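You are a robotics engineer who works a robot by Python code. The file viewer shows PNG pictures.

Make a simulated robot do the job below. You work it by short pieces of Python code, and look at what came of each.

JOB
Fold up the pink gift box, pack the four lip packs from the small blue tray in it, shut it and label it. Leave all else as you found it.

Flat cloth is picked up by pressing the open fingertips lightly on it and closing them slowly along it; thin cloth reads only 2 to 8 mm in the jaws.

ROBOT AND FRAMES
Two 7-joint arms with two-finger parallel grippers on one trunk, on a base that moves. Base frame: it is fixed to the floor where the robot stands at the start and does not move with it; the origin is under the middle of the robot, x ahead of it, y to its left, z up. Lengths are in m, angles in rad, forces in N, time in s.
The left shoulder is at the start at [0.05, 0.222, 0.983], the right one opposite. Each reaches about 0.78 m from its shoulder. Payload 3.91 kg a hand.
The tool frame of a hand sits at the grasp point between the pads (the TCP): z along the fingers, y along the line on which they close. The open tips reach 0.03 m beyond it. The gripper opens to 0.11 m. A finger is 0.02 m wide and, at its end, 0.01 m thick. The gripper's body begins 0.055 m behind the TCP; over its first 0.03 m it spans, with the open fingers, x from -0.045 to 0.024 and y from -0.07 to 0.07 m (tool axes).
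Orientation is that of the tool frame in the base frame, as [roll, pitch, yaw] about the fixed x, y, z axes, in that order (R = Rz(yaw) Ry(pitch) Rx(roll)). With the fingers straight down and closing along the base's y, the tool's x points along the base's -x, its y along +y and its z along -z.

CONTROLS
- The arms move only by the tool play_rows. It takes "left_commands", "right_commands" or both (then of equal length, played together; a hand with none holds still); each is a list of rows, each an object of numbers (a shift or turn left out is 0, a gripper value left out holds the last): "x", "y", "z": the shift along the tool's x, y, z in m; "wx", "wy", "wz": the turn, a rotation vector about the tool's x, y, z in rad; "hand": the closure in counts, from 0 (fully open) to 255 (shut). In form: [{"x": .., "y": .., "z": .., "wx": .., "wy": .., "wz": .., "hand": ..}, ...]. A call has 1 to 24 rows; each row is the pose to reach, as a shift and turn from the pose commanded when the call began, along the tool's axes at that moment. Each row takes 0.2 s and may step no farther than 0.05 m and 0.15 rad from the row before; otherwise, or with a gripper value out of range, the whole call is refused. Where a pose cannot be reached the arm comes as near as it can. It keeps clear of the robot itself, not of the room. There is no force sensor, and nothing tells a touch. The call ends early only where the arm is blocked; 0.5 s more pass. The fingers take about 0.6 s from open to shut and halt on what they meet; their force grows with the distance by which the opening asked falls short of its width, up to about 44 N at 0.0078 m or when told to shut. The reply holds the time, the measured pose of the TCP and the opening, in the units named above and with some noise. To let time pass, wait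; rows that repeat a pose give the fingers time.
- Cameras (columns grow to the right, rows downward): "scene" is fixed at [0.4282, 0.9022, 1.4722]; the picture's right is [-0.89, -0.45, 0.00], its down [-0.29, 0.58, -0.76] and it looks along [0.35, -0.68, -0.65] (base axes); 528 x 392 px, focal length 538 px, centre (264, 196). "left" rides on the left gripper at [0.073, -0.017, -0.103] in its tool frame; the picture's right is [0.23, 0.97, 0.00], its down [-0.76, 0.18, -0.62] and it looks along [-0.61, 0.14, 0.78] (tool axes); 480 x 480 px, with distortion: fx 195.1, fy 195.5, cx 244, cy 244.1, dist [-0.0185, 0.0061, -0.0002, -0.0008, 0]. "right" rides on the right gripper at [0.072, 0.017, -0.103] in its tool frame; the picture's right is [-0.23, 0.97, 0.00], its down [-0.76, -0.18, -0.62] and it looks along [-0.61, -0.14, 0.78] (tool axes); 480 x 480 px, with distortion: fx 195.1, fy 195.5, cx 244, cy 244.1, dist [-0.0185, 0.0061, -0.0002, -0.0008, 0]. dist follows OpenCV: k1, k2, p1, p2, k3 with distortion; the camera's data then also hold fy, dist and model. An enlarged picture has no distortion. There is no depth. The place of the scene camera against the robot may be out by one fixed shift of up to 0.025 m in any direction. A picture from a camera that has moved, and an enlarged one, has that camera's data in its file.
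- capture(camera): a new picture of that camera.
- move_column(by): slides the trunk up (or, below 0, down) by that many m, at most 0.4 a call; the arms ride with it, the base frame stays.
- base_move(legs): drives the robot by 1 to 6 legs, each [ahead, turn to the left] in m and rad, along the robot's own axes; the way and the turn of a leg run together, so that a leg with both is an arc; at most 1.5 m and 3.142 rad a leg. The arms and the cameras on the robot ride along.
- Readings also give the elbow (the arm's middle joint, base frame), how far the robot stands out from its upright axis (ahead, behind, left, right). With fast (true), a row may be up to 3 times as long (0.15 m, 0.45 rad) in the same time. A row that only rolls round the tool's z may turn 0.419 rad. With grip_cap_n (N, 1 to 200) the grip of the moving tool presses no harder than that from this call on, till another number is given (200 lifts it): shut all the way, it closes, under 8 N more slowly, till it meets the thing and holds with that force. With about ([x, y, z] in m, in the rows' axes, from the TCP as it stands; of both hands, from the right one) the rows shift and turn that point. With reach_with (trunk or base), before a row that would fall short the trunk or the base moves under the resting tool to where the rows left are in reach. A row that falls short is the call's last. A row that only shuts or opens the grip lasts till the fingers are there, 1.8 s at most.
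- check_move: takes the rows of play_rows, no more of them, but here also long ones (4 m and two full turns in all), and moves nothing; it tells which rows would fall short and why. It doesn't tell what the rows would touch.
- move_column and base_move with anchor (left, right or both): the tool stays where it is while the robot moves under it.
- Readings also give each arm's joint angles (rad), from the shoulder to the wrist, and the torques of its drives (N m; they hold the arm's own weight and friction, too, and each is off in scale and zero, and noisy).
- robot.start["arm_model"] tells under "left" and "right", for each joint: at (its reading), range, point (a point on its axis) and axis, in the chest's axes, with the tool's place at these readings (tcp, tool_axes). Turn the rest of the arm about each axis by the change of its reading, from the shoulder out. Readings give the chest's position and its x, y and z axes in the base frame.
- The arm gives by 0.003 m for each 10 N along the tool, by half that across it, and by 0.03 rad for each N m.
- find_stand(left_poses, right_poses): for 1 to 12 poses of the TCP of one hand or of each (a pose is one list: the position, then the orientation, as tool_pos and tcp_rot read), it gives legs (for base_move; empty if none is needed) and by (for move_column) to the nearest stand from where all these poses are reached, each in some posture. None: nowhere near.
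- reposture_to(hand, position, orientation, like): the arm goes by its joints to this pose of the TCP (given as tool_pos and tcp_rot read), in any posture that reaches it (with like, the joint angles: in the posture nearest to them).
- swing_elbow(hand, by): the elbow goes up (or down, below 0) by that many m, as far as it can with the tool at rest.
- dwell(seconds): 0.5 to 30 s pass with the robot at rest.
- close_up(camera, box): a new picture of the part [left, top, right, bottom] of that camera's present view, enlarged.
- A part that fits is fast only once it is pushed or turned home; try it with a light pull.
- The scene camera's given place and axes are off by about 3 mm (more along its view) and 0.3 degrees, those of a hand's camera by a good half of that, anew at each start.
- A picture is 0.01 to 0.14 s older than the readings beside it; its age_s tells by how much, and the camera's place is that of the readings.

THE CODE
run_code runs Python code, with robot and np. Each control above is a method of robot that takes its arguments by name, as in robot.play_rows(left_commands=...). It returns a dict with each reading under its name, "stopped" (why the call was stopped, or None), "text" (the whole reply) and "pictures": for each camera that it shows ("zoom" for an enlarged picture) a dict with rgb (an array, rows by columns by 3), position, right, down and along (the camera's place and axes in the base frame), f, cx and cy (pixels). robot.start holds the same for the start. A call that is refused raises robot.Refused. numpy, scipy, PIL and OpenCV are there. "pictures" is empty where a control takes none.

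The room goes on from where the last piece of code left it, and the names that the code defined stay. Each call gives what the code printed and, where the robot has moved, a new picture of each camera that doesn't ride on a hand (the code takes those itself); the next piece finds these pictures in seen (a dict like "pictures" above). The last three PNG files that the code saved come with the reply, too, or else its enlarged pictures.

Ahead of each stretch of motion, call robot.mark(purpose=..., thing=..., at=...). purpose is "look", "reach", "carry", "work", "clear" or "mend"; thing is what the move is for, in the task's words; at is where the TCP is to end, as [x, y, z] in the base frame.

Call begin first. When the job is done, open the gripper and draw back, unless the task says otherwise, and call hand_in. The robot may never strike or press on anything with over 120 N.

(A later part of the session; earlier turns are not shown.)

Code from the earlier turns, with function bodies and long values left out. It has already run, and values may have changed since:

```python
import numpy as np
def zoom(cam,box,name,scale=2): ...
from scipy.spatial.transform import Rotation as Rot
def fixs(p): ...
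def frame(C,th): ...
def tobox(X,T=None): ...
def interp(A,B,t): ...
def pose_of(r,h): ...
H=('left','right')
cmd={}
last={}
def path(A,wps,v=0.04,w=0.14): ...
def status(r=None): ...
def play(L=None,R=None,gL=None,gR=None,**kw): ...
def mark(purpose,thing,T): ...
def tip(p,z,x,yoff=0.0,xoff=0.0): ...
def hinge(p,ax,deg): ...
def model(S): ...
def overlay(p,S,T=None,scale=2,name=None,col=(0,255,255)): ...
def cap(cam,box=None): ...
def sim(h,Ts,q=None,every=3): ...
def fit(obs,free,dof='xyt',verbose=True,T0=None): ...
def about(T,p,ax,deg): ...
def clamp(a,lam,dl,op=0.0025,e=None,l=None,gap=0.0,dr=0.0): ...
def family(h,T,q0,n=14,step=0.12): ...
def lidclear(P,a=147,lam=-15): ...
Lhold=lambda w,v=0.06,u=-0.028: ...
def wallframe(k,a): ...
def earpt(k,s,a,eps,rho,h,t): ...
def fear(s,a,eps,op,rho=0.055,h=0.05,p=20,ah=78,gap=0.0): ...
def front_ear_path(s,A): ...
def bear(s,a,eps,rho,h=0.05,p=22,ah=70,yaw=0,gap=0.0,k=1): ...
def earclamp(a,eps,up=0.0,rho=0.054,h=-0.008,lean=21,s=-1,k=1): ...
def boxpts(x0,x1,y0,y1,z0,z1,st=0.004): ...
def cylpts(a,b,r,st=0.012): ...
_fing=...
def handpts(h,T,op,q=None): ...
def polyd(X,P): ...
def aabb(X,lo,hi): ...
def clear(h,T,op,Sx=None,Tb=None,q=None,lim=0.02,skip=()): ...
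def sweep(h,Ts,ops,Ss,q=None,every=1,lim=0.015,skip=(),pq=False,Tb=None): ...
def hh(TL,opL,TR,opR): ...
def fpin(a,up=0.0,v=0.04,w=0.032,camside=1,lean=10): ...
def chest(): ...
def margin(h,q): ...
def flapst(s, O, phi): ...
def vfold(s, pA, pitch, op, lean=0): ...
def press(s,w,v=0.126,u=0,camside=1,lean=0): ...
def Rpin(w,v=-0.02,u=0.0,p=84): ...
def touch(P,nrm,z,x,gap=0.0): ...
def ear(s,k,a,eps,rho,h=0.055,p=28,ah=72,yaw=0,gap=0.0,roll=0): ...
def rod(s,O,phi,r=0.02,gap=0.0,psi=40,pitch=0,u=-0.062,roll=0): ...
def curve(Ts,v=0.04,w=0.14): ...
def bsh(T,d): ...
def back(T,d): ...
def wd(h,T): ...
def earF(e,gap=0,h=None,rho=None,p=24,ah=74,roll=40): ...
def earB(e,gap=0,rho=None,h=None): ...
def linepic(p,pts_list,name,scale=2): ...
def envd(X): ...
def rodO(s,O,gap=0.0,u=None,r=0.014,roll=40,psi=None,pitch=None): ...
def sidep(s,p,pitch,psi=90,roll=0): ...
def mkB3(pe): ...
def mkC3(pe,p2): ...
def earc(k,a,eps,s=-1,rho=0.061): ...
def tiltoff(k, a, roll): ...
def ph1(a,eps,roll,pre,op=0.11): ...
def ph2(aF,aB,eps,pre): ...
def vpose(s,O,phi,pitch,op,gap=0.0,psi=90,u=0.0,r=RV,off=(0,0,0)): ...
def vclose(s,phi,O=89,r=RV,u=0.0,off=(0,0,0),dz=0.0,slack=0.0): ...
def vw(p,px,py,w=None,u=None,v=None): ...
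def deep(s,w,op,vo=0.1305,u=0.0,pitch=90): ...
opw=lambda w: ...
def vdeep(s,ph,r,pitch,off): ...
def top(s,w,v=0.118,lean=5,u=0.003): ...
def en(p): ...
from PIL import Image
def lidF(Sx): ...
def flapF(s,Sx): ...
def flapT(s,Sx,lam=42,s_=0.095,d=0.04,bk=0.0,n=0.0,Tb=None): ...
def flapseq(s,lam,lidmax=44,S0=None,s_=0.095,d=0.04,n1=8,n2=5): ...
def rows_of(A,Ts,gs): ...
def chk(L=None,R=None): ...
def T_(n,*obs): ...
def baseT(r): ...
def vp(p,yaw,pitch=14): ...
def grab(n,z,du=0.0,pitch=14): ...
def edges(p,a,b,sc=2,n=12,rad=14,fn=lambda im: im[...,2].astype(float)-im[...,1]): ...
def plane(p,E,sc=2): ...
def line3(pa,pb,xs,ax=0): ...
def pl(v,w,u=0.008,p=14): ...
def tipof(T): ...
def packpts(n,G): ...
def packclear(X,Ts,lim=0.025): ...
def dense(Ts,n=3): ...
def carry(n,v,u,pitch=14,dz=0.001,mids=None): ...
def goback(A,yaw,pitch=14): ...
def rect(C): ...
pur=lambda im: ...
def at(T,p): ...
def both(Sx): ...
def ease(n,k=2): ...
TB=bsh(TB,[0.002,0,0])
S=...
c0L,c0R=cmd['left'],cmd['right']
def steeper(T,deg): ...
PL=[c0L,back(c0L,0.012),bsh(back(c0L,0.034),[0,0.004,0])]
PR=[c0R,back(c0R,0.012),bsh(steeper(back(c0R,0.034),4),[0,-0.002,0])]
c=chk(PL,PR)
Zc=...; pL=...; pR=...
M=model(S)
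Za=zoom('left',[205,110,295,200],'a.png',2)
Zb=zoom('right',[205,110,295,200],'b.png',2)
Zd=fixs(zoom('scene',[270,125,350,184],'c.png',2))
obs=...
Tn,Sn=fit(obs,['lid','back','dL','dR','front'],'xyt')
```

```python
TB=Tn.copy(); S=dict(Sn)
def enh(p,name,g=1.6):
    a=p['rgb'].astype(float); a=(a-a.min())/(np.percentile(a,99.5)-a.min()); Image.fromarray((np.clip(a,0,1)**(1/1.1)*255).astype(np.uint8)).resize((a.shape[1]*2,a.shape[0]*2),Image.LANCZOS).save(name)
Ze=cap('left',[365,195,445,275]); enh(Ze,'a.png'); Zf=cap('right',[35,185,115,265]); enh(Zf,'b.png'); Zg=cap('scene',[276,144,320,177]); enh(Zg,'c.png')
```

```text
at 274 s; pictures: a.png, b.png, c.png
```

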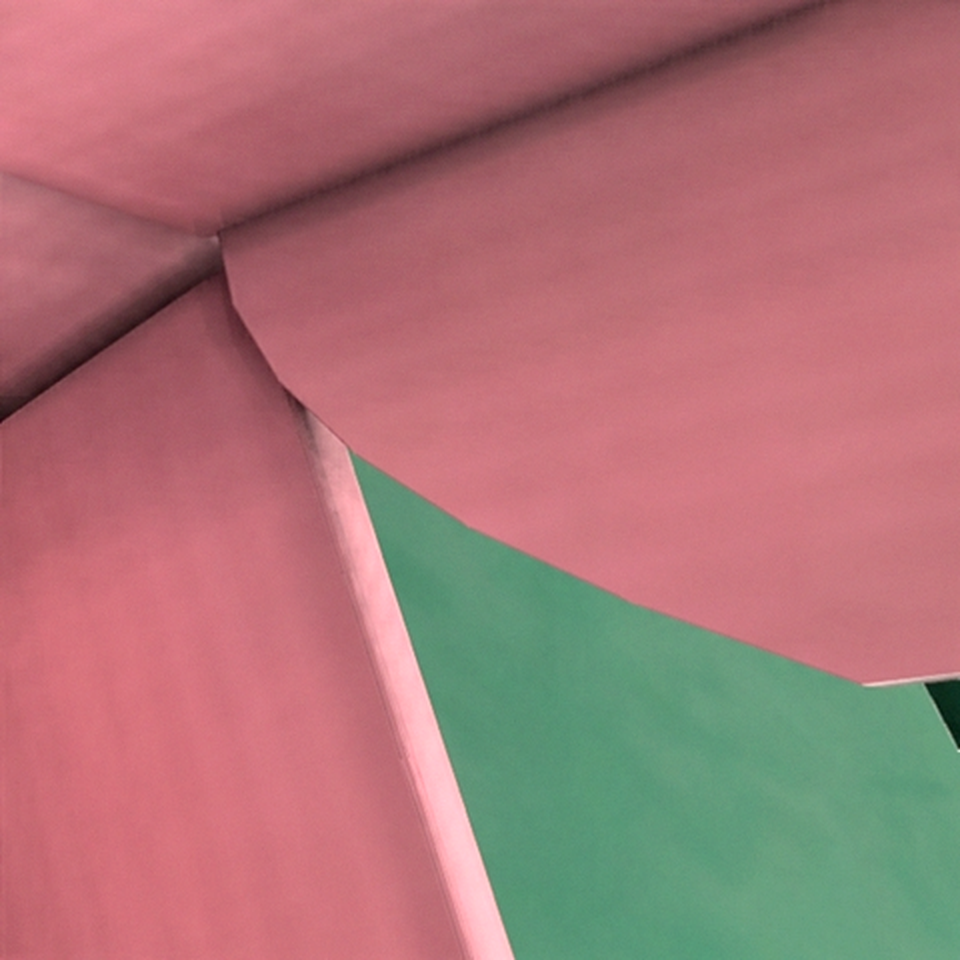

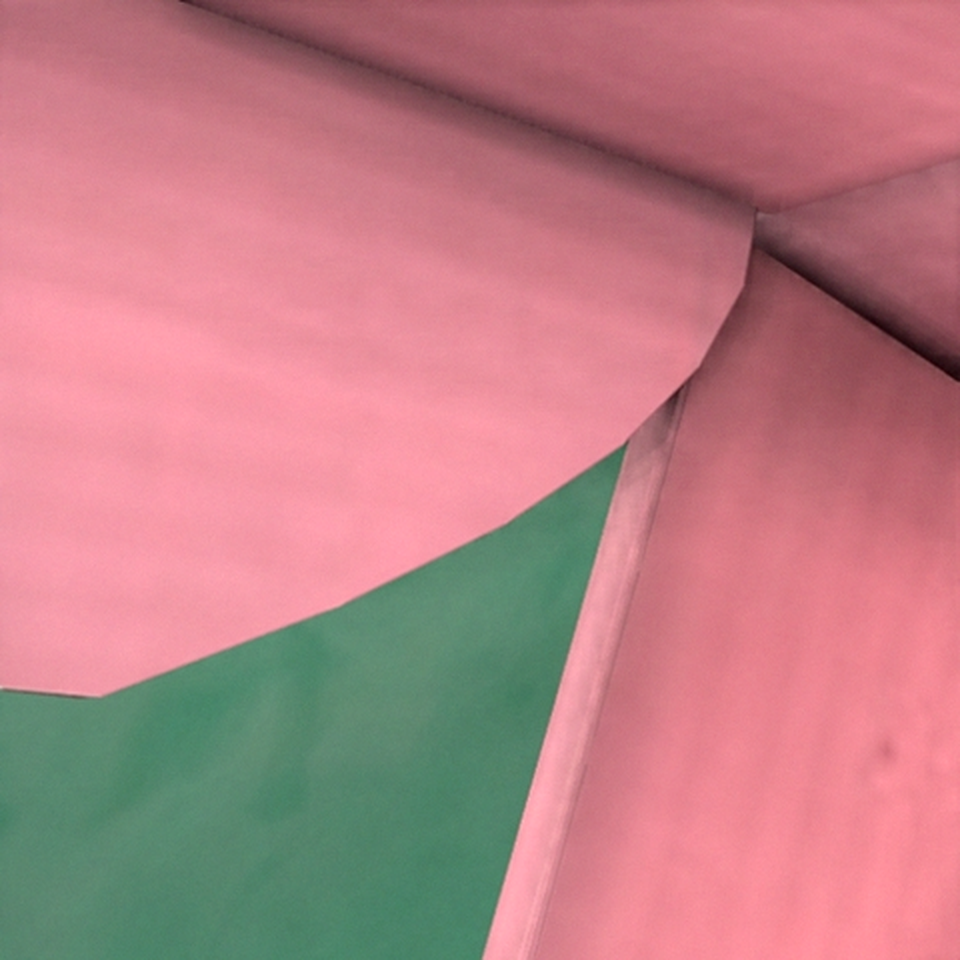

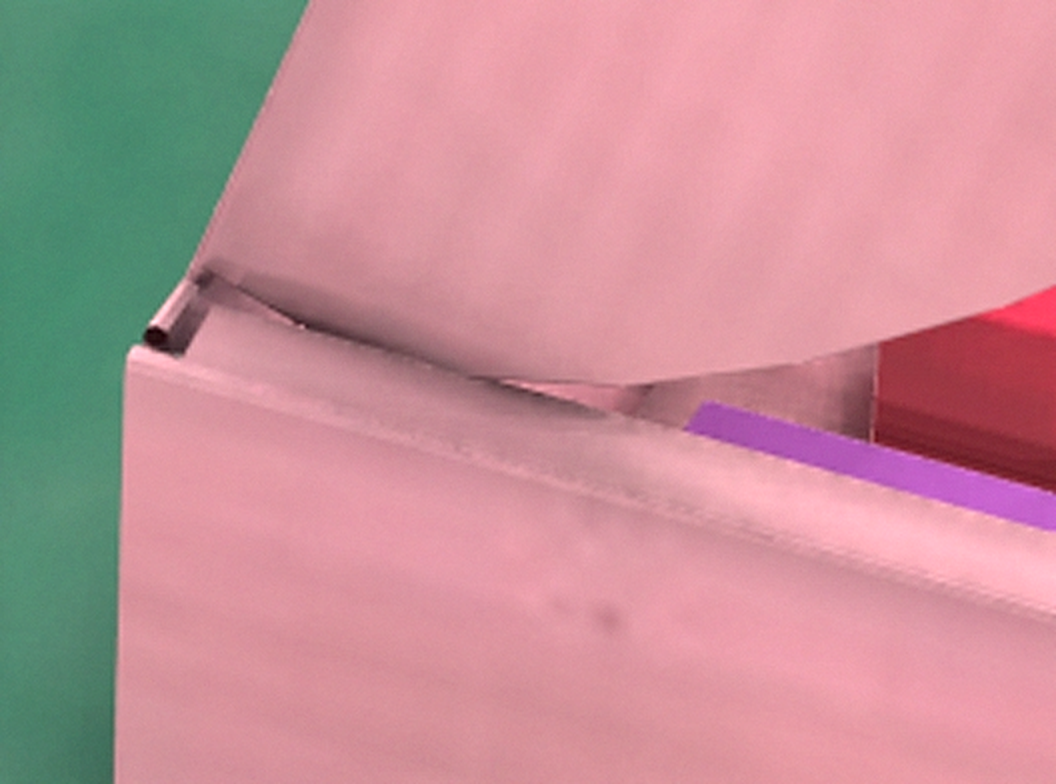

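```python
def dr(a): a=np.radians(a); return np.array([-np.sin(a),0,np.cos(a)])
HP=np.array([0.0820,0,0.082]); LL=0.1595; VC=-0.012; GV=0.066
def vpose(corner,which,a,g=None):
    """right hand, closing axis in the u-w plane; 'corner' is where the given fingertip corner lies"""
    g=GV if g is None else g; c=dr(a-90); off={'no':-(g/2+0.01),'np':-g/2,'fp':g/2,'fo':g/2+0.01}[which]
    p=np.array(corner,float)-off*c; p[1]=VC; return tip(p,-dr(a),[0,1,0])
def tuckpose(ph,th,a,r0=0.063,gap=0.0,g=None):
    C=HP+LL*dr(ph); t=ph+th; n=dr(t-90)
    if t-90<a: return vpose(C+r0*dr(t)+(0.0013+gap)*n,'no',a,g)
    return vpose(C+(r0-0.01)*dr(t)+(0.0013+gap)*n,'np',a,g)
def Sof(ph,th): return dict(S,lid=ph-(S['back']-90),tuck=th,dL=float(np.interp(ph,[18,43],[81.5,88])),dR=float(np.interp(ph,[18,43],[82,88])))
def hold(w,v=0.1328,u=-0.03,ln=43):
    l=np.radians(ln); return tip([u,v,w],[0,-np.sin(l),-np.cos(l)],[0,-1,0])
c0L,c0R=cmd['left'],cmd['right']
HL=hold(0.080)
WL=[c0L,at(interp(c0L,HL,0.35),[-0.062,0.150,0.140]),at(interp(c0L,HL,0.85),[-0.038,0.150,0.108]),hold(0.092,0.135)]
PL=curve(WL,0.03,0.135)+[hold(0.085),hold(0.082),HL]
AR=tuckpose(18.2,0,15,gap=0.012); ta=tobox(tipof(AR))
WR=[c0R,at(interp(c0R,AR,0.3),[-0.075,-0.10,0.225]),at(interp(c0R,AR,0.65),[-0.05,-0.055,0.315]),at(interp(c0R,AR,0.92),[0.02,VC-0.006,0.345]),at(AR,ta+[-0.004,0,0.02]),AR]
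PR=curve(WR,[0.042,0.042,0.04,0.03,0.02],0.14)
oL=list(np.interp(range(len(PL)),[3,7],[0.02,0.06])); oR=list(np.interp(range(len(PR)),[3,7],[0.02,GV]))
qL=sweep('left',PL,oL,S,lim=0.02); qR=sweep('right',PR,oR,S,lim=0.025); print(chk(PL,PR))
n=max(len(PL),len(PR)); print('hh',min(hh(PL[min(i,len(PL)-1)],0.06,PR[min(i,len(PR)-1)],GV) for i in range(n)))
K=np.array([(18.2,0,15),(30,8,18),(45,16,24),(55,22,28),(58,32,31),(59,44,34),(59.5,56,36),(60,75,35),(60,92,34),(60.5,101,33),(66.5,102,32)])
Ts=[tuckpose(*k) for k in K]; Ss=[Sof(*k[:2]) for k in K]
for T,Sx,k in zip(Ts,Ss,K):
    print(k,{a:round(d*1000,1) for a,d in clear('right',T,GV,Sx,None,None,0.02).items()},'L',{a:round(d*1000,1) for a,d in clear('left',HL,0.06,Sx,None,None,0.015,('oL','iL','eFL','eBL')).items()},round(hh(HL,0.06,T,GV),3))
sim('right',path(AR,Ts),qR,every=4); print(chk(None,PR[1::2]+[AR]+Ts))
```

```text
ik 0 [0.007 0.038] [ 2.03  0.31 -2.53  2.49 -2.85  1.61  2.54]
  ik 1 [0.017 0.17 ] [ 2.07  0.45 -2.56  2.5  -2.85  1.46  2.42]
  ik 2 [0.061 0.35 ] [ 2.02  0.76 -2.56  2.5  -2.85  1.29  2.11]
  ik 3 [0.047 0.301] [ 1.73  1.12 -2.22  2.5  -2.85  1.02  1.63]
  ik 4 [0.014 0.103] [ 1.37  1.27 -1.78  2.5  -2.85  0.81  1.24]
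left 16 rows; q min [ 1.37  0.31 -2.56  1.7  -2.85  0.42 -1.13] max [ 2.07  1.32 -1.76  2.5  -0.96  1.61  2.54] end [ 1.48  0.97 -1.77  1.7  -0.97  0.86 -1.13]
    {'f+:eFL': (np.float64(5.4), 15), 'f+:front': (np.float64(18.8), 15), 'f+:iL': (np.float64(4.0), 15), 'f+:oL': (np.float64(0.4), 15), 'f-:dL': (np.float64(7.8), 12), 'f-:eBL': (np.float64(14.3), 15), 'f-:eFL': (np.float64(16.7), 15), 'f-:iL': (np.float64(4.0), 15), 'f-:oL': (np.float64(0.4), 15)}
  ik 1 [0.009 0.022] [ 2.18  0.54 -2.34  2.5  -2.66  1.3   2.06]
  ik 2 [0.01  0.026] [ 2.25  0.63 -2.26  2.5  -2.51  1.2   1.8 ]
right 15 rows; q min [ 2.1   0.05 -2.42  0.96 -2.77  1.05 -0.75] max [ 2.36  0.72 -1.79  2.5  -1.18  1.53  2.29] end [ 2.1   0.06 -1.85  0.99 -1.2   1.49 -0.73]
    {'f-:tuck': (np.float64(9.2), 14)}
left hand would fall short: row 2, 3, 4, 5, 6, 7, 8, 9, 10, 11, 12, 13, 14, 15, 16 (row 2: joint 3, 4, 5 at its end (1 is at the shoulder); short by 0
hh 0.125880308766134
[18.2  0.  15. ] {'f-:tuck': np.float64(1.0)} L {'f-:dL': np.float64(11.7)} 0.152
[30.  8. 18.] {'f-:tuck': np.float64(1.1)} L {'f-:dL': np.float64(5.3)} 0.145
[45. 16. 24.] {'f-:tuck': np.float64(1.2)} L {'f-:dL': np.float64(5.6)} 0.126
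[55. 22. 28.] {'f-:tuck': np.float64(1.2)} L {'f+:dL': np.float64(6.2), 'f-:dL': np.float64(6.0)} 0.114
[58. 32. 31.] {'f-:tuck': np.float64(1.3)} L {'f+:dL': np.float64(4.9), 'f-:dL': np.float64(6.1)} 0.109
[59. 44. 34.] {'f-:tuck': np.float64(1.4)} L {'f+:dL': np.float64(5.0), 'f-:dL': np.float64(6.1)} 0.106
[59.5 56.  36. ] {'f+:lid': np.float64(19.1), 'f+:tuck': np.float64(19.1), 'f-:tuck': np.float64(1.4)} L {'f+:dL': np.float64(5.1), 'f-:dL': np.float64(6.2)} 0.1
[60. 75. 35.] {'f+:lid': np.float64(8.8), 'f+:tuck': np.float64(13.3), 'f-:tuck': np.float64(1.5)} L {'f+:dL': np.float64(5.1), 'f-:dL': np.float64(6.2)} 0.083
[60. 92. 34.] {'f+:lid': np.float64(6.2), 'f+:tuck': np.float64(18.3), 'f-:tuck': np.float64(1.6)} L {'f+:dL': np.float64(5.1), 'f-:dL': np.float64(6.2)} 0.07
[ 60.5 101.   33. ] {'f+:lid': np.float64(6.1), 'f-:tuck': np.float64(1.6)} L {'f+:dL': np.float64(5.1), 'f-:dL': np.float64(6.2)} 0.063
[ 66.5 102.   32. ] {'f+:lid': np.float64(2.2), 'f-:front': np.float64(8.5), 'f-:tuck': np.float64(1.6)} L {'f+:tuck': np.float64(14.6), 'f+:dL': np.float64(5.7), 'f-:dL': np.float64(6.5)} 0.06
right 0 [ 2.11  0.09 -1.85  1.08 -1.2   1.48 -0.68] [0. 0.] elbow [ 0.52 -0.23  1.27]
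right 4 [ 2.19  0.3  -1.88  1.84 -1.44  1.27 -0.12] [0. 0.] elbow [ 0.5  -0.29  1.28]
right 8 [ 2.08  0.27 -1.95  2.14 -1.87  1.26  0.33] [0. 0.] elbow [ 0.52 -0.28  1.26]
right 12 [ 1.87  0.28 -1.94  2.02 -2.03  1.28  0.24] [0. 0.] elbow [ 0.54 -0.29  1.2 ]
right 13 [ 1.82  0.28 -1.94  2.   -2.06  1.28  0.24] [0. 0.] elbow [ 0.54 -0.29  1.18]
right hand would fall short: row 1, 2 (row 1: joint 4 at its end (1 is at the shoulder); short by 0.005 m and 0.017 rad; another posture of the arm re
at 274 s; pictures: scene
```

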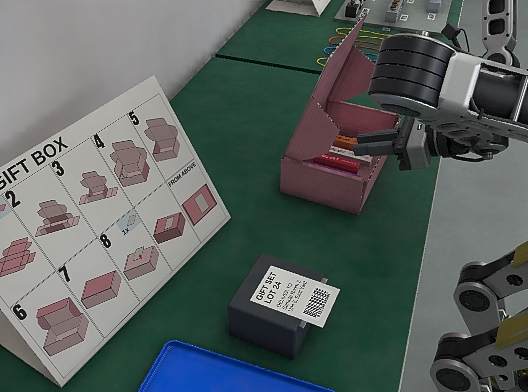

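```python
def ori(p,axis,xd): return tip(p,-np.array(axis,float),xd)
def ax_(p,l): 
    return np.array([-np.tan(np.radians(p)),np.tan(np.radians(l)),1.0])
def yw(d): d=np.radians(d); return [np.cos(d),np.sin(d),0.35]
WL=[c0L,ori([-0.052,0.130,0.146],ax_(48,5),yw(-8)),ori([-0.048,0.150,0.132],ax_(24,27),yw(-48)),at(interp(ori([0,0,0],ax_(24,27),yw(-48)),HL,0.75),[-0.036,0.147,0.106]),hold(0.092,0.135)]
PL=curve(WL,0.03,0.14)+[hold(0.085),hold(0.082),HL]
WR=[c0R,ori([-0.045,-0.098,0.180],ax_(47,0),yw(10)),ori([-0.046,-0.066,0.265],ax_(32,0),yw(42)),ori([-0.015,-0.035,0.333],ax_(22,0),yw(70)),at(interp(ori([0,0,0],ax_(22,0),yw(70)),AR,0.8),[0.045,VC-0.002,0.338]),AR]
PR=curve(WR,[0.042,0.042,0.04,0.035,0.02],0.14)
oL=list(np.interp(range(len(PL)),[5,9],[0.02,0.06])); oR=list(np.interp(range(len(PR)),[7,10],[0.02,GV]))
qL=sweep('left',PL,oL,S,lim=0.02); qR=sweep('right',PR,oR,S,lim=0.025); print(chk(PL,PR))
n=max(len(PL),len(PR)); print('hh',min(hh(PL[min(i,len(PL)-1)],0.06,PR[min(i,len(PR)-1)],GV) for i in range(n)))
print(chk(None,PR[1::2]+[AR]+Ts)); print(np.round([tobox(tipof(T)) for T in PR[-8:]],3))
```

```text
left 17 rows; q min [ 1.46  0.46 -2.28  1.7  -2.75  0.74 -1.12] max [ 1.96  1.11 -1.74  2.45 -0.98  1.62  2.29] end [ 1.46  0.97 -1.74  1.7  -0.98  0.87 -1.12]
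    {'f+:eFL': (np.float64(5.4), 16), 'f+:front': (np.float64(18.8), 16), 'f+:iL': (np.float64(4.0), 16), 'f+:oL': (np.float64(0.4), 16), 'f-:dL': (np.float64(7.8), 13), 'f-:eBL': (np.float64(14.3), 16), 'f-:eFL': (np.float64(16.7), 16), 'f-:iL': (np.float64(4.0), 16), 'f-:oL': (np.float64(0.4), 16)}
right 15 rows; q min [ 2.09  0.06 -2.38  0.99 -2.67  1.15 -0.73] max [ 2.27  0.53 -1.77  2.41 -1.21  1.53  2.27] end [ 2.09  0.06 -1.83  0.99 -1.21  1.5  -0.73]
    {'f+:dR': (np.float64(12.8), 1), 'f+:tuck': (np.float64(24.7), 8), 'f-:tuck': (np.float64(9.2), 14)}
every row is in reach
hh 0.10651926982228613
every row is in reach
[[-0.042 -0.057  0.288]
 [-0.033 -0.048  0.313]
 [-0.021 -0.039  0.33 ]
 [-0.005 -0.03   0.335]
 [ 0.02  -0.02   0.337]
 [ 0.043 -0.014  0.338]
 [ 0.057 -0.013  0.33 ]
 [ 0.067 -0.012  0.309]]
at 274 s; pictures: scene
```

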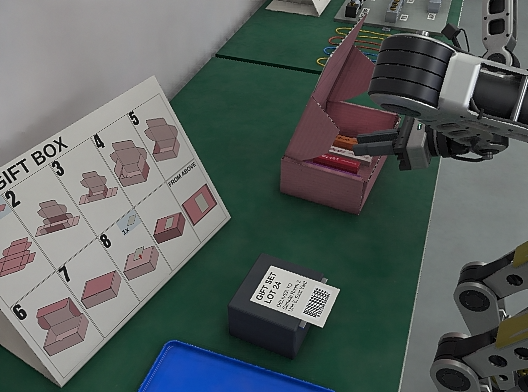

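```python
PL=PL[:-3]
mark('reach','tuck flap of the pink gift box',AR)
play(L=PL,R=PR,gL={7:0.06},gR={9:GV}); status()
pL=cap('left'); overlay(pL,S,name='l.png'); pR=cap('right'); overlay(pR,S,name='r.png'); pS=cap('scene'); overlay(pS,S,name='s.png');
```

```text
left tcp(box) [-0.0312  0.1553  0.1147] err mm [-1.2 -0.2  0.8] rot err 0.004 grip 0.0597 q [ 1.6   0.96 -1.89  1.7  -0.88  0.83 -1.16] elbow [0.4458, 0.456, 1.1183]
right tcp(box) [ 0.0585 -0.0104  0.3332] err mm [-0.4  1.6 -4.4] rot err 0.008 grip 0.0658 q [ 2.1   0.04 -1.87  0.98 -1.18  1.49 -0.73] elbow [0.5183, -0.2182, 1.2686]
t 277.5 chest [0.2094, -0.0004, 1.1192] stopped None
at 278 s; pictures: scene, l.png, r.png, s.png
```

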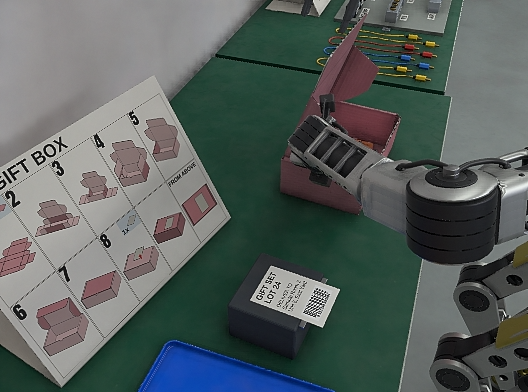

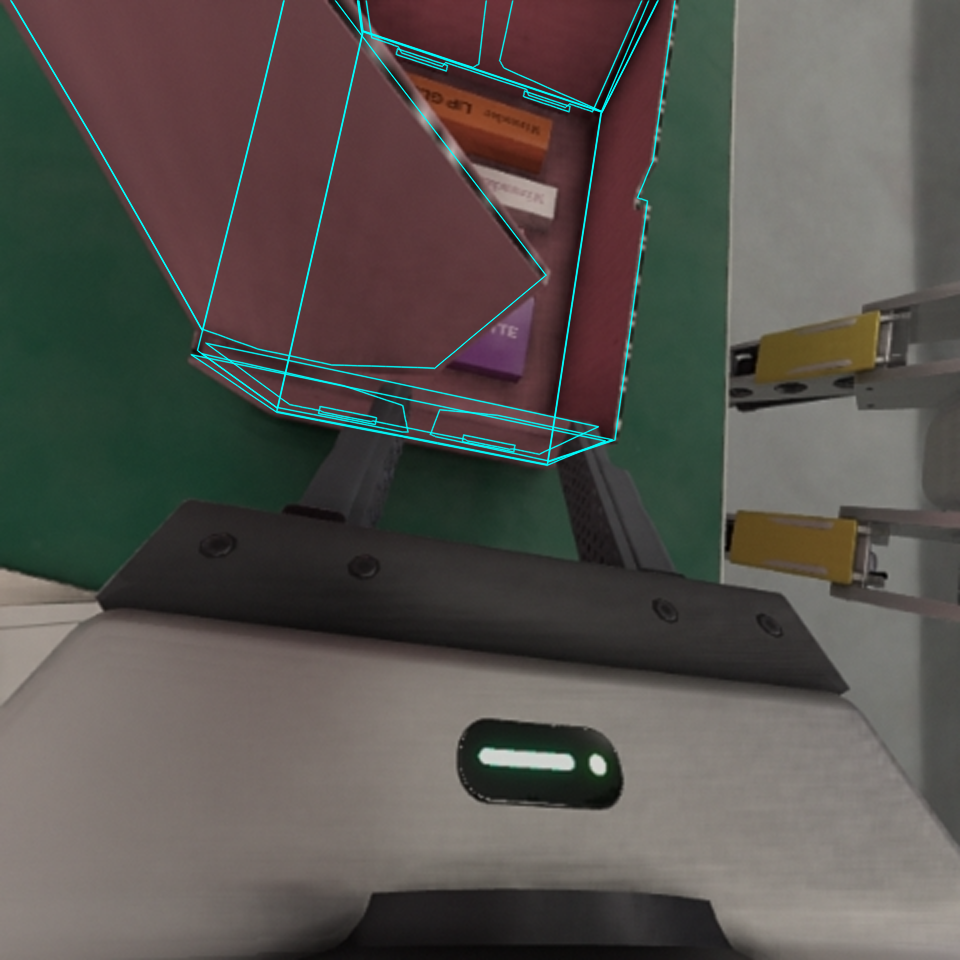

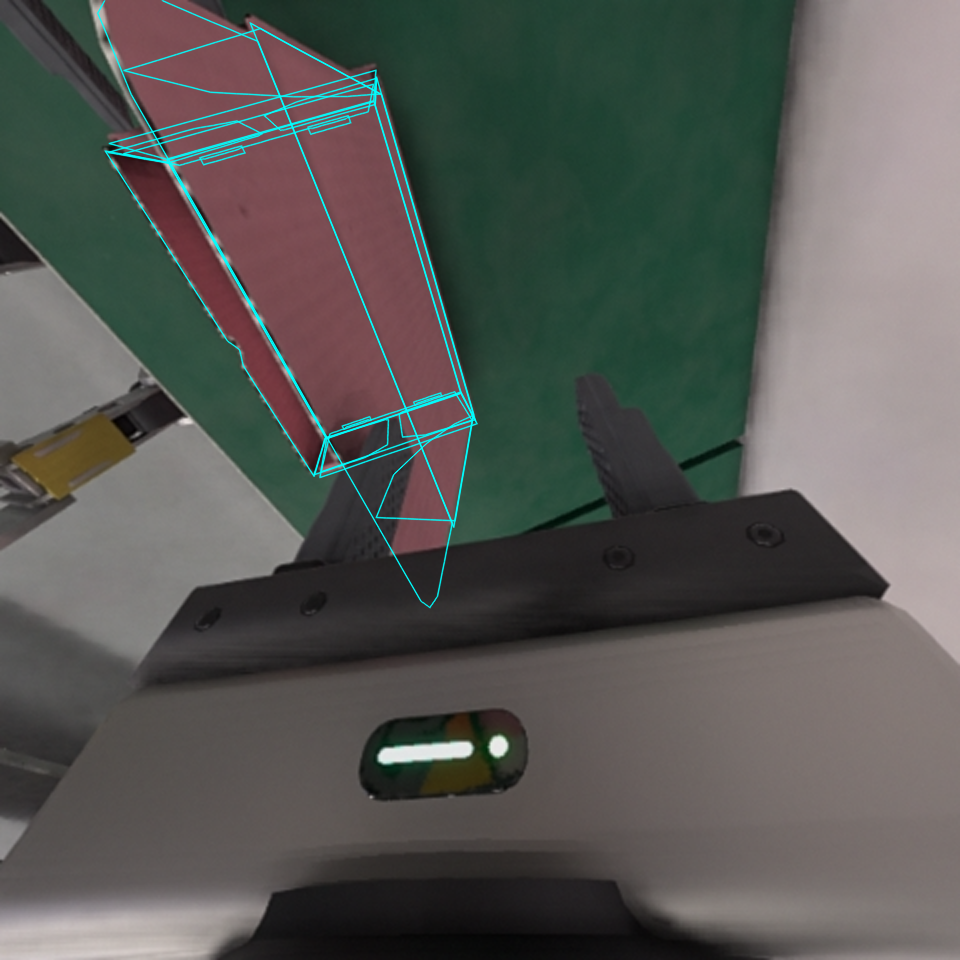

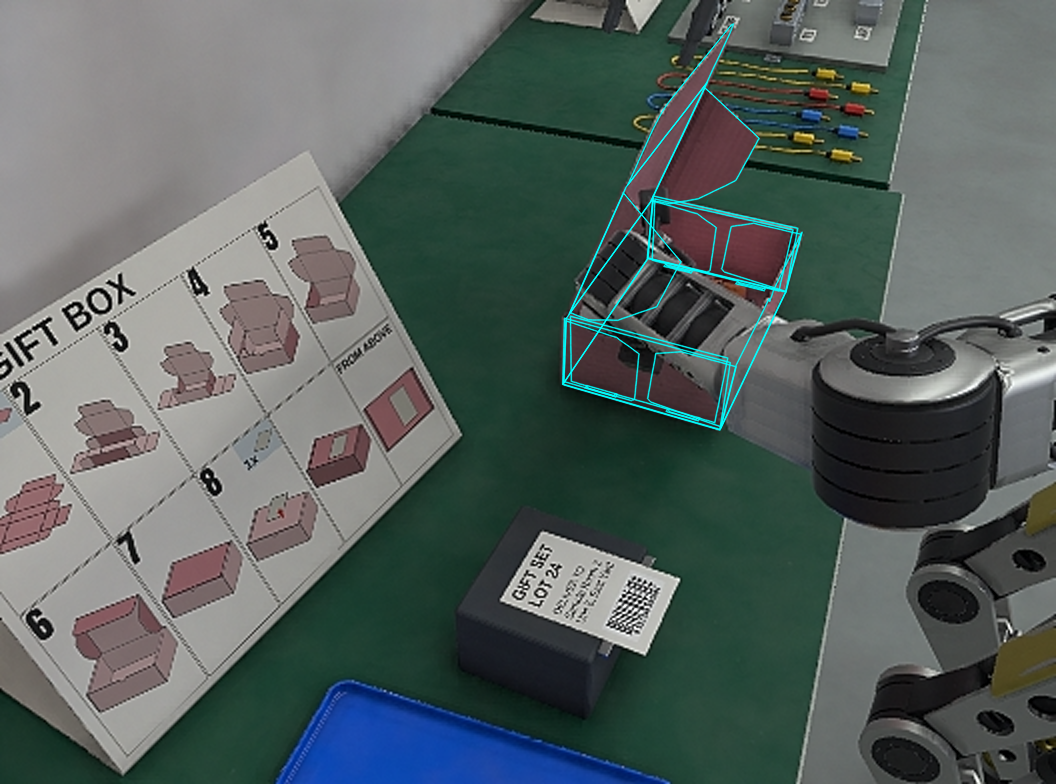

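```python
Tm=pose_of(last['r'],'right'); rv=Rot.from_matrix(Tm[:3,:3]@cmd['right'][:3,:3].T).as_rotvec(); print(np.round(rv,4))
c=cmd['right'].copy(); c[:3,:3]=Rot.from_rotvec(0.5*rv).as_matrix()@c[:3,:3]; cmd['right']=bsh(c,[-0.001,0.0015,-0.0033])
cmd['left']=bsh(cmd['left'],[-0.0012,0,0])
from scipy.interpolate import PchipInterpolator
def tuckrows(K,step,**kw):
    K=np.array(K,float); f=PchipInterpolator(np.arange(len(K)),K); s=np.linspace(0,len(K)-1,200); Ts=[tuckpose(*f(x),**kw) for x in s]
    d=np.array([np.linalg.norm(tipof(a)-tipof(b)) for a,b in zip(Ts[:-1],Ts[1:])])/np.interp(s[1:],np.arange(len(K)),step)
    c=np.r_[0,np.cumsum(d)]; n=int(np.ceil(c[-1])); xs=np.interp(np.linspace(0,c[-1],n+1)[1:],c,s)
    return [tuckpose(*f(x),**kw) for x in xs],np.array([f(x) for x in xs])
T1,K1=tuckrows(K[:7],[0.012,0.02,0.022,0.018,0.013,0.012,0.010])
print(len(T1),np.round(K1,0).tolist())
PL=[hold(0.0855),hold(0.082),HL]; PR=[tuckpose(18.2,0,15,gap=0.009),tuckpose(18.2,0,15,gap=0.004),tuckpose(18.2,0,15)]+T1
c=chk(PL,PR); print(c)
if 'every row' in c:
    mark('work','tuck flap of the pink gift box',PR[-1])
    play(L=PL,R=PR); S=Sof(*K1[-1][:2]); status()
    for h in H: print(last['r'][h+'_joint torques'])
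    pL=cap('left'); overlay(pL,S,name='l.png'); pR=cap('right'); overlay(pR,S,name='r.png'); Zc=cap('scene',[245,40,465,206]); overlay(Zc,S,name='s.png')
```

```text
[-0.0061  0.002  -0.0051]
13 [[21.0, 2.0, 15.0], [24.0, 4.0, 16.0], [28.0, 7.0, 17.0], [32.0, 9.0, 19.0], [36.0, 11.0, 20.0], [41.0, 14.0, 22.0], [46.0, 16.0, 24.0], [51.0, 19.0, 26.0], [55.0, 22.0, 28.0], [57.0, 28.0, 30.0], [59.0, 37.0, 32.0], [59.0, 47.0, 35.0], [59.0, 56.0, 36.0]]
every row is in reach
left tcp(box) [-0.0304  0.1526  0.1041] err mm [-0.4 -0.6  2.2] rot err 0.002 grip 0.0597 q [ 1.57  0.95 -1.89  1.69 -0.89  0.81 -1.18] elbow [0.4487, 0.4525, 1.1177]
right tcp(box) [-0.0983 -0.0114  0.1901] err mm [-2.6  0.6  3.6] rot err 0.018 grip 0.0661 q [ 2.22  0.17 -2.12  2.17 -1.91  1.1   0.46] elbow [0.4999, -0.2539, 1.2953]
t 281.2 chest [0.2104, 0.0001, 1.1225] stopped None
[9.48, 0.0, 7.3, 1.13, 0.42, -0.29, 0.11]
[9.6, 1.82, 2.05, -1.6, 0.37, 0.01, 0.14]
at 281 s; pictures: scene, l.png, r.png, s.png
```

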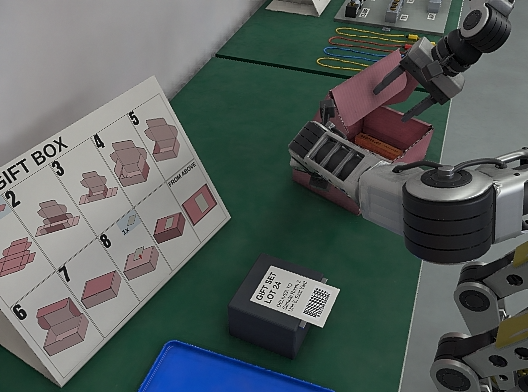

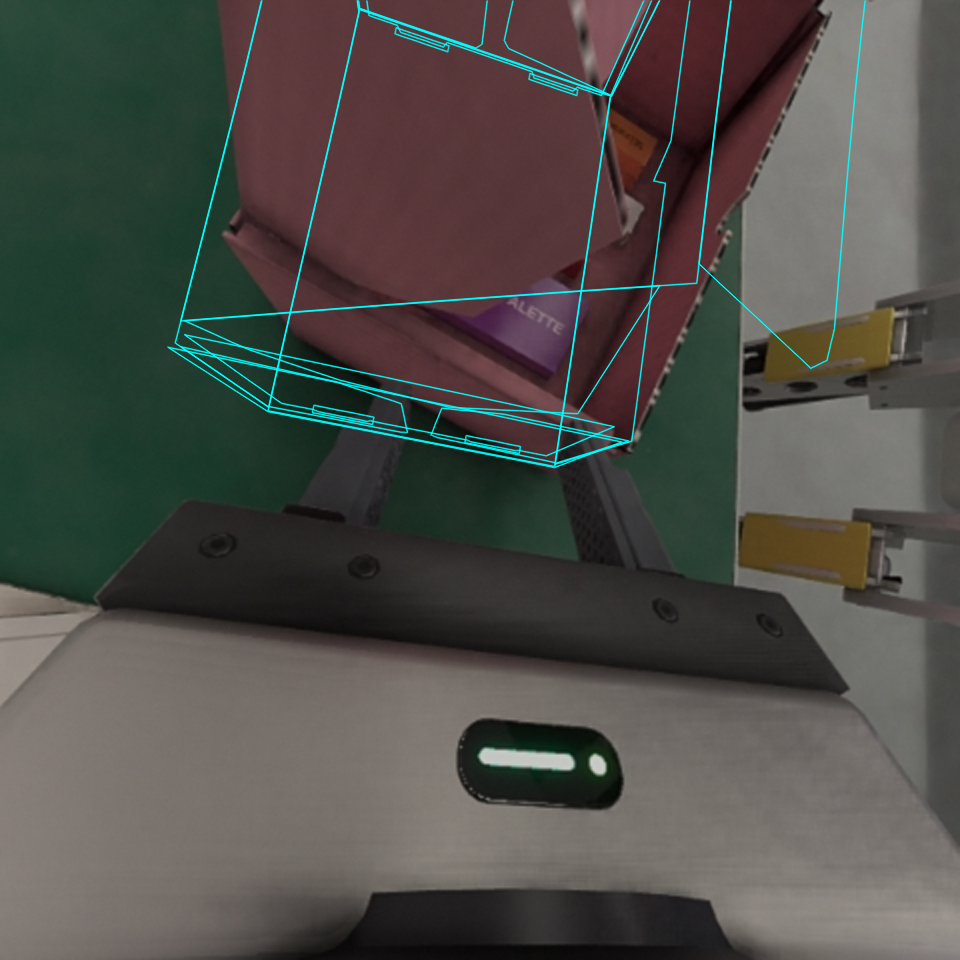

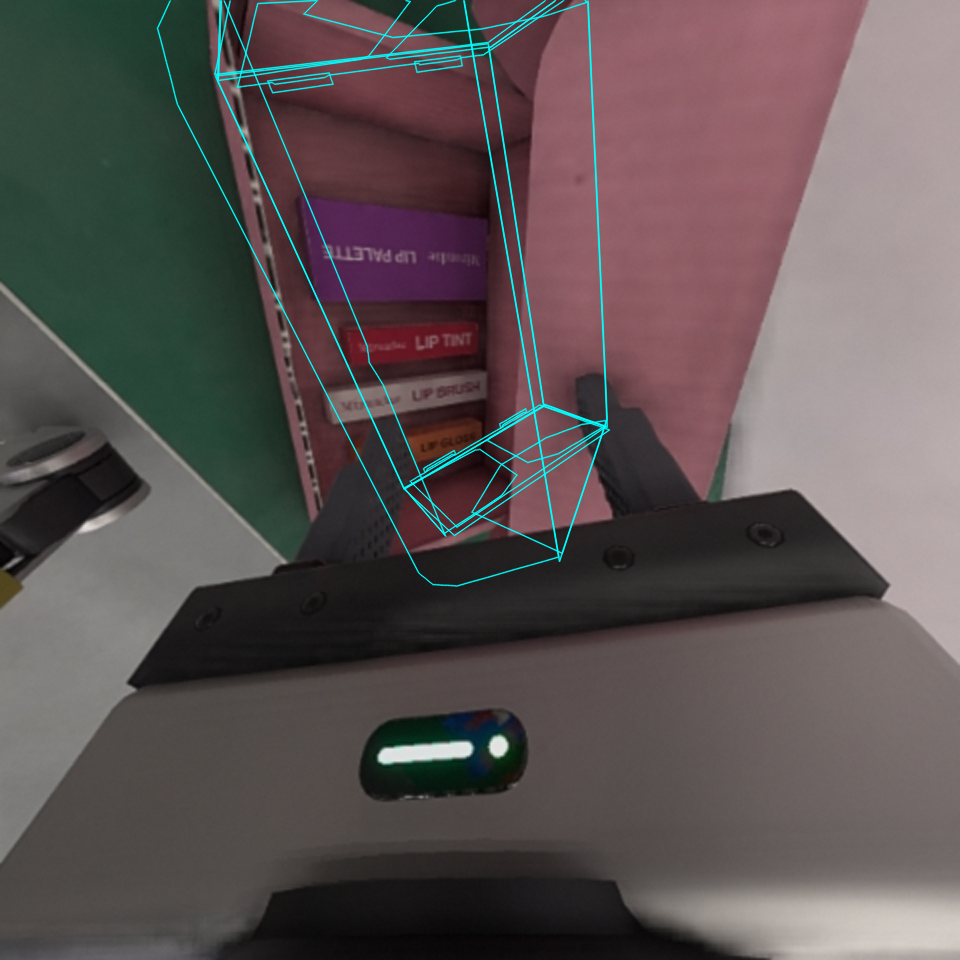

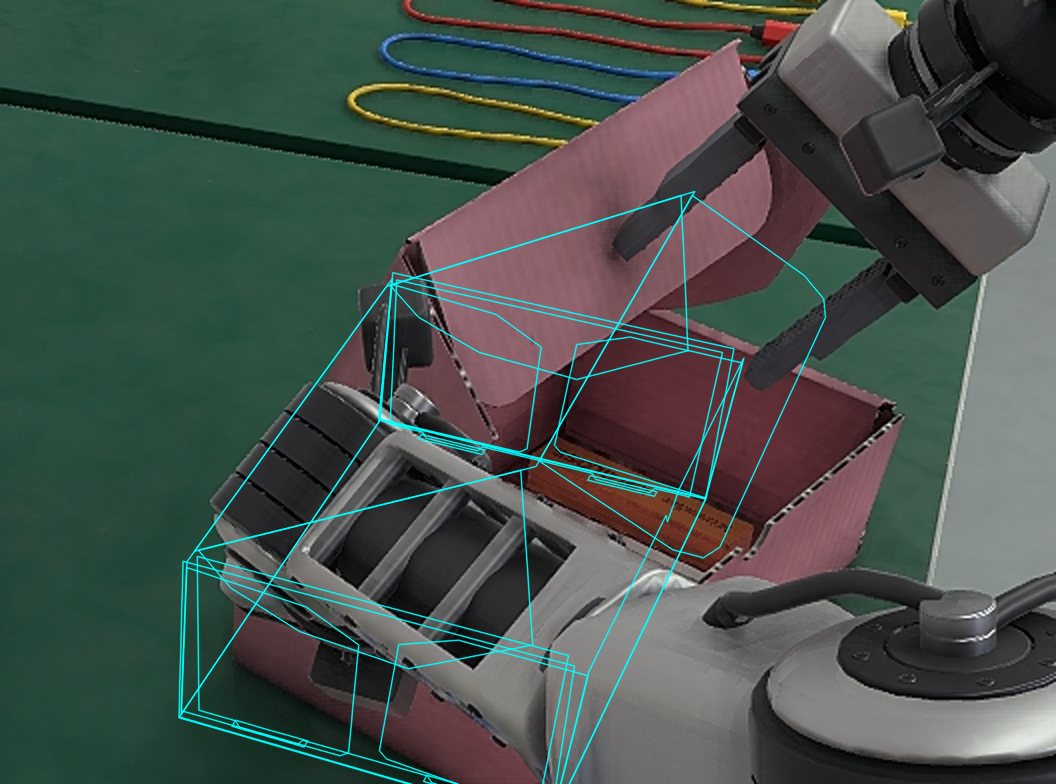

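```python
obs=[(pL,('oL',2),225,235),(pL,('front',5),638,440),(pL,('front',1),828,14),(pL,('dL',4),628,235),(pL,('front',3),718,222),
(Zc,('lid',2),408,245),(Zc,('lid',1),738,42),(Zc,('dL',4),495,440),(Zc,('front',1),902,415),(Zc,('floor',2),235,662),(Zc,('tuck',4),500,405),(Zc,('tuck',3),752,240),(Zc,('front',3),750,558)]
S.update(lid=25,tuck=100,dL=84,dR=84)
T0=frame([0.68,-0.01,0.783],np.radians(-16))
Tn,Sn=fit(obs,['lid','tuck','dL'],'xyt',T0=T0); Tn,Sn=fit(obs,['lid','tuck','dL'],'xyzrpt',T0=T0)
overlay(pL,Sn,Tn,name='l.png'); overlay(pR,Sn,Tn,name='r.png'); overlay(Zc,Sn,Tn,name='s.png');
```

```text
{'x': np.float64(-13.3), 'y': np.float64(-11.1), 't': np.float64(1.0)} {'lid': np.float64(23.3), 'tuck': np.float64(130.0), 'dL': np.float64(83.3)} res mm [1.6 6.3 3.1 0.3 2.9 0.4 0.6 1.3 0.5 0.3 1.  3.6 0.5]
centre [ 0.6641 -0.017   0.783 ] yaw -14.950428386980441
{'x': np.float64(-13.6), 'y': np.float64(-11.0), 'z': np.float64(-1.5), 'r': np.float64(0.7), 'p': np.float64(0.4), 't': np.float64(1.2)} {'lid': np.float64(23.5), 'tuck': np.float64(130.4), 'dL': np.float64(81.9)} res mm [1.9 5.  1.6 0.6 2.4 0.9 1.4 0.8 1.  0.7 0.8 2.6 0.2]
centre [ 0.6639 -0.0168  0.7815] yaw -14.846847154471916
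at 281 s; pictures: l.png, r.png, s.png
```

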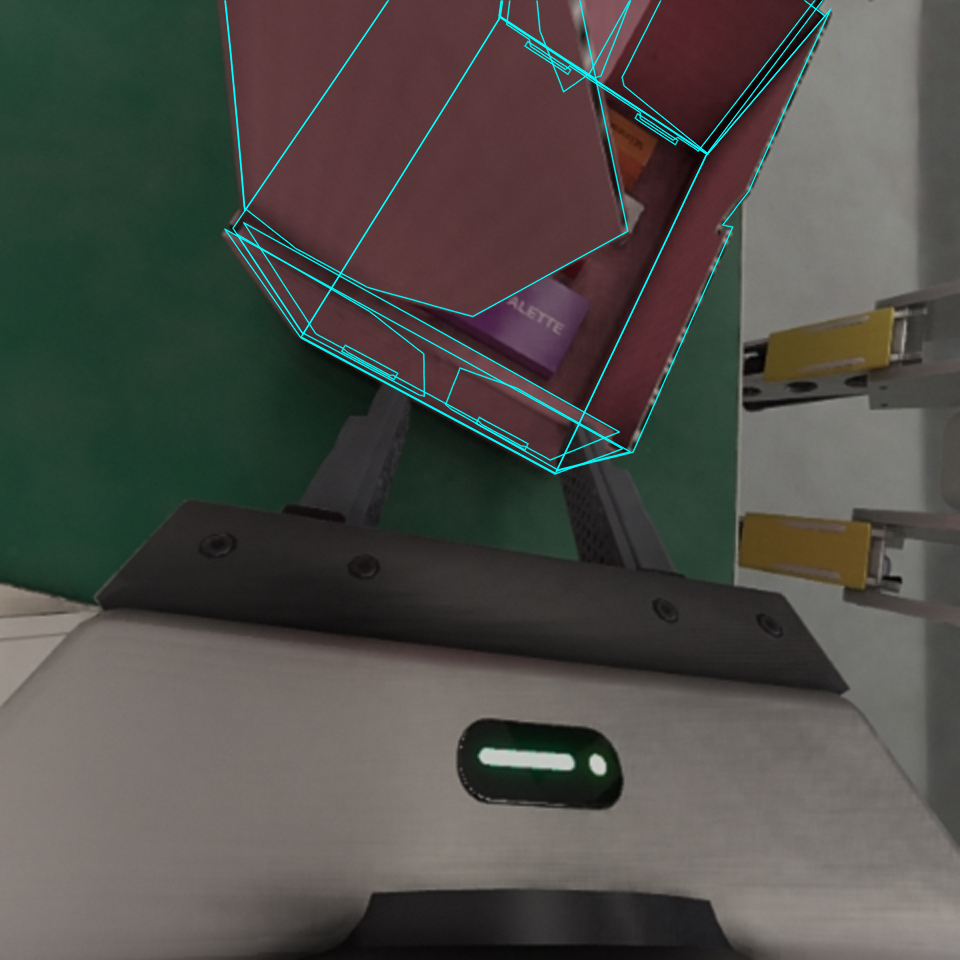

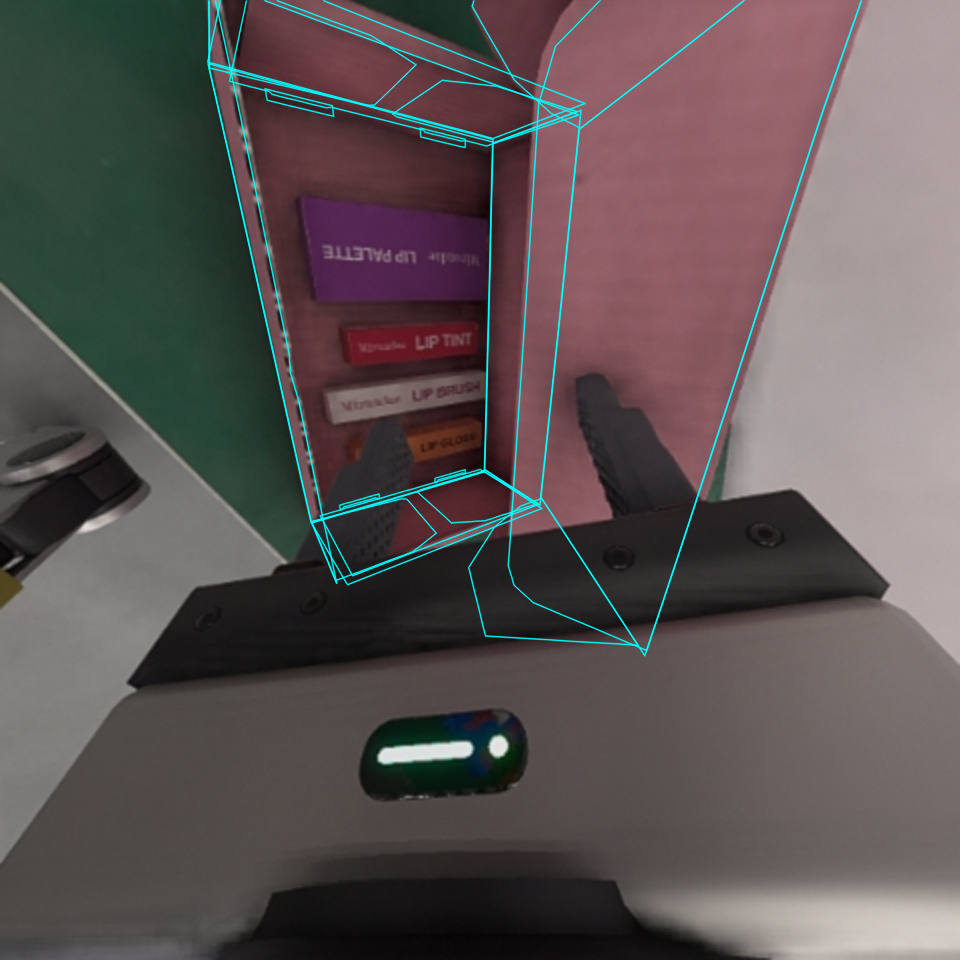

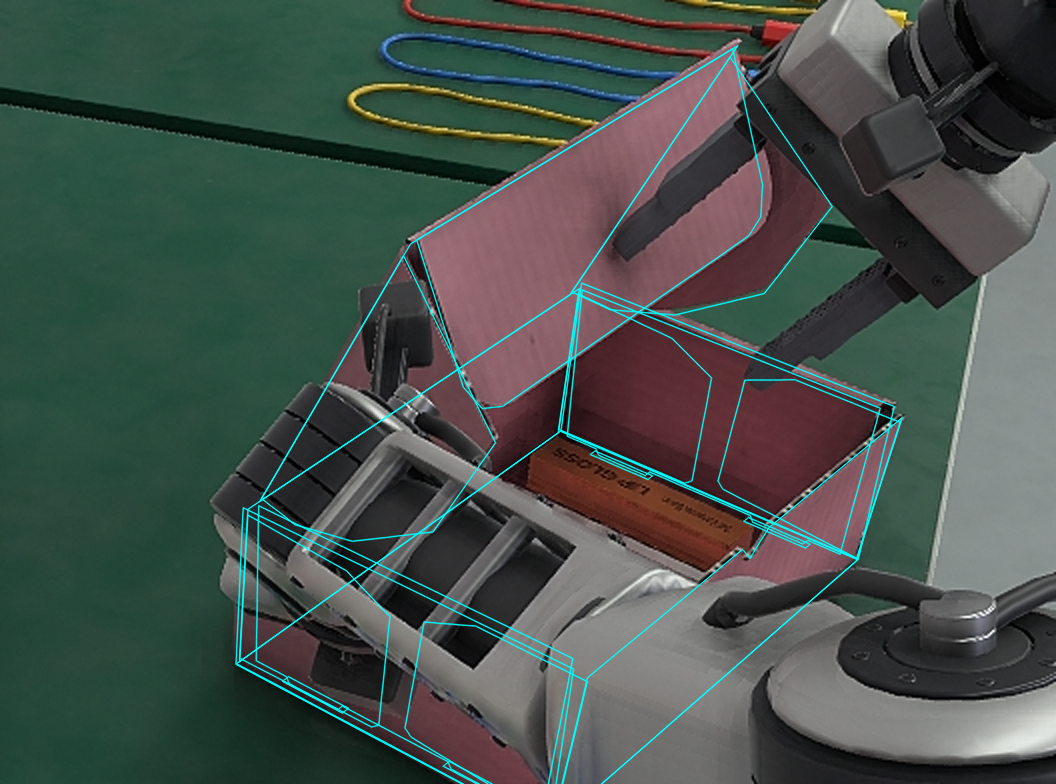

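```python
Tn,Sn=fit(obs,['lid','tuck','dL'],'xyt',T0=T0); TB=Tn.copy(); S=dict(Sn)
Ze=cap('left',[105,85,245,225]); enh(Ze,'a.png'); Zf=cap('right',[200,0,290,90]); enh(Zf,'b.png'); Zg=cap('scene',[355,75,435,135]); enh(Zg,'c.png')
Tm=pose_of(last['r'],'right'); g=last['r']['right_grip_width']
for y in (g/2,g/2+0.01,-g/2,-g/2-0.01):
    for x in (-0.01,0.01):
        p=tobox(Tm[:3,3]+Tm[:3,:3]@[x,y,0.03]); F=lidF(S)@hinge([.3245,0,0],[0,-1,0],S['tuck']); q_=np.linalg.inv(F)@np.r_[p,1]; print(round(y,3),x,np.round(p,4),'r',round(q_[0]-.3245,4),'out',round(-q_[2],4))
print(Rot.from_matrix(cmd['right'][:3,:3].T@Tm[:3,:3]).as_rotvec(), cmd['right'][:3,:3].T@(Tm[:3,3]-cmd['right'][:3,3]))
```

```text
{'x': np.float64(-13.3), 'y': np.float64(-11.1), 't': np.float64(1.0)} {'lid': np.float64(23.3), 'tuck': np.float64(130.0), 'dL': np.float64(83.3)} res mm [1.6 6.3 3.1 0.3 2.9 0.4 0.6 1.3 0.5 0.3 1.  3.6 0.5]
centre [ 0.6641 -0.017   0.783 ] yaw -14.950428386980441
0.033 -0.01 [-0.0093 -0.0092  0.186 ] r 0.0497 out 0.0059
0.033 0.01 [-0.0154  0.0098  0.1859] r 0.0524 out 0.0114
0.043 -0.01 [-0.0017 -0.0068  0.192 ] r 0.041 out 0.0018
0.043 0.01 [-0.0078  0.0123  0.1919] r 0.0437 out 0.0072
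-0.033 -0.01 [-0.0596 -0.0255  0.1463] r 0.1075 out 0.0336
-0.033 0.01 [-0.0657 -0.0065  0.1462] r 0.1102 out 0.0391
-0.043 -0.01 [-0.0672 -0.028   0.1403] r 0.1162 out 0.0378
-0.043 0.01 [-0.0733 -0.0089  0.1402] r 0.119 out 0.0433
[-0.0153  0.0029 -0.009 ] [ 0.0006 -0.     -0.0044]
at 281 s; pictures: a.png, b.png, c.png
```

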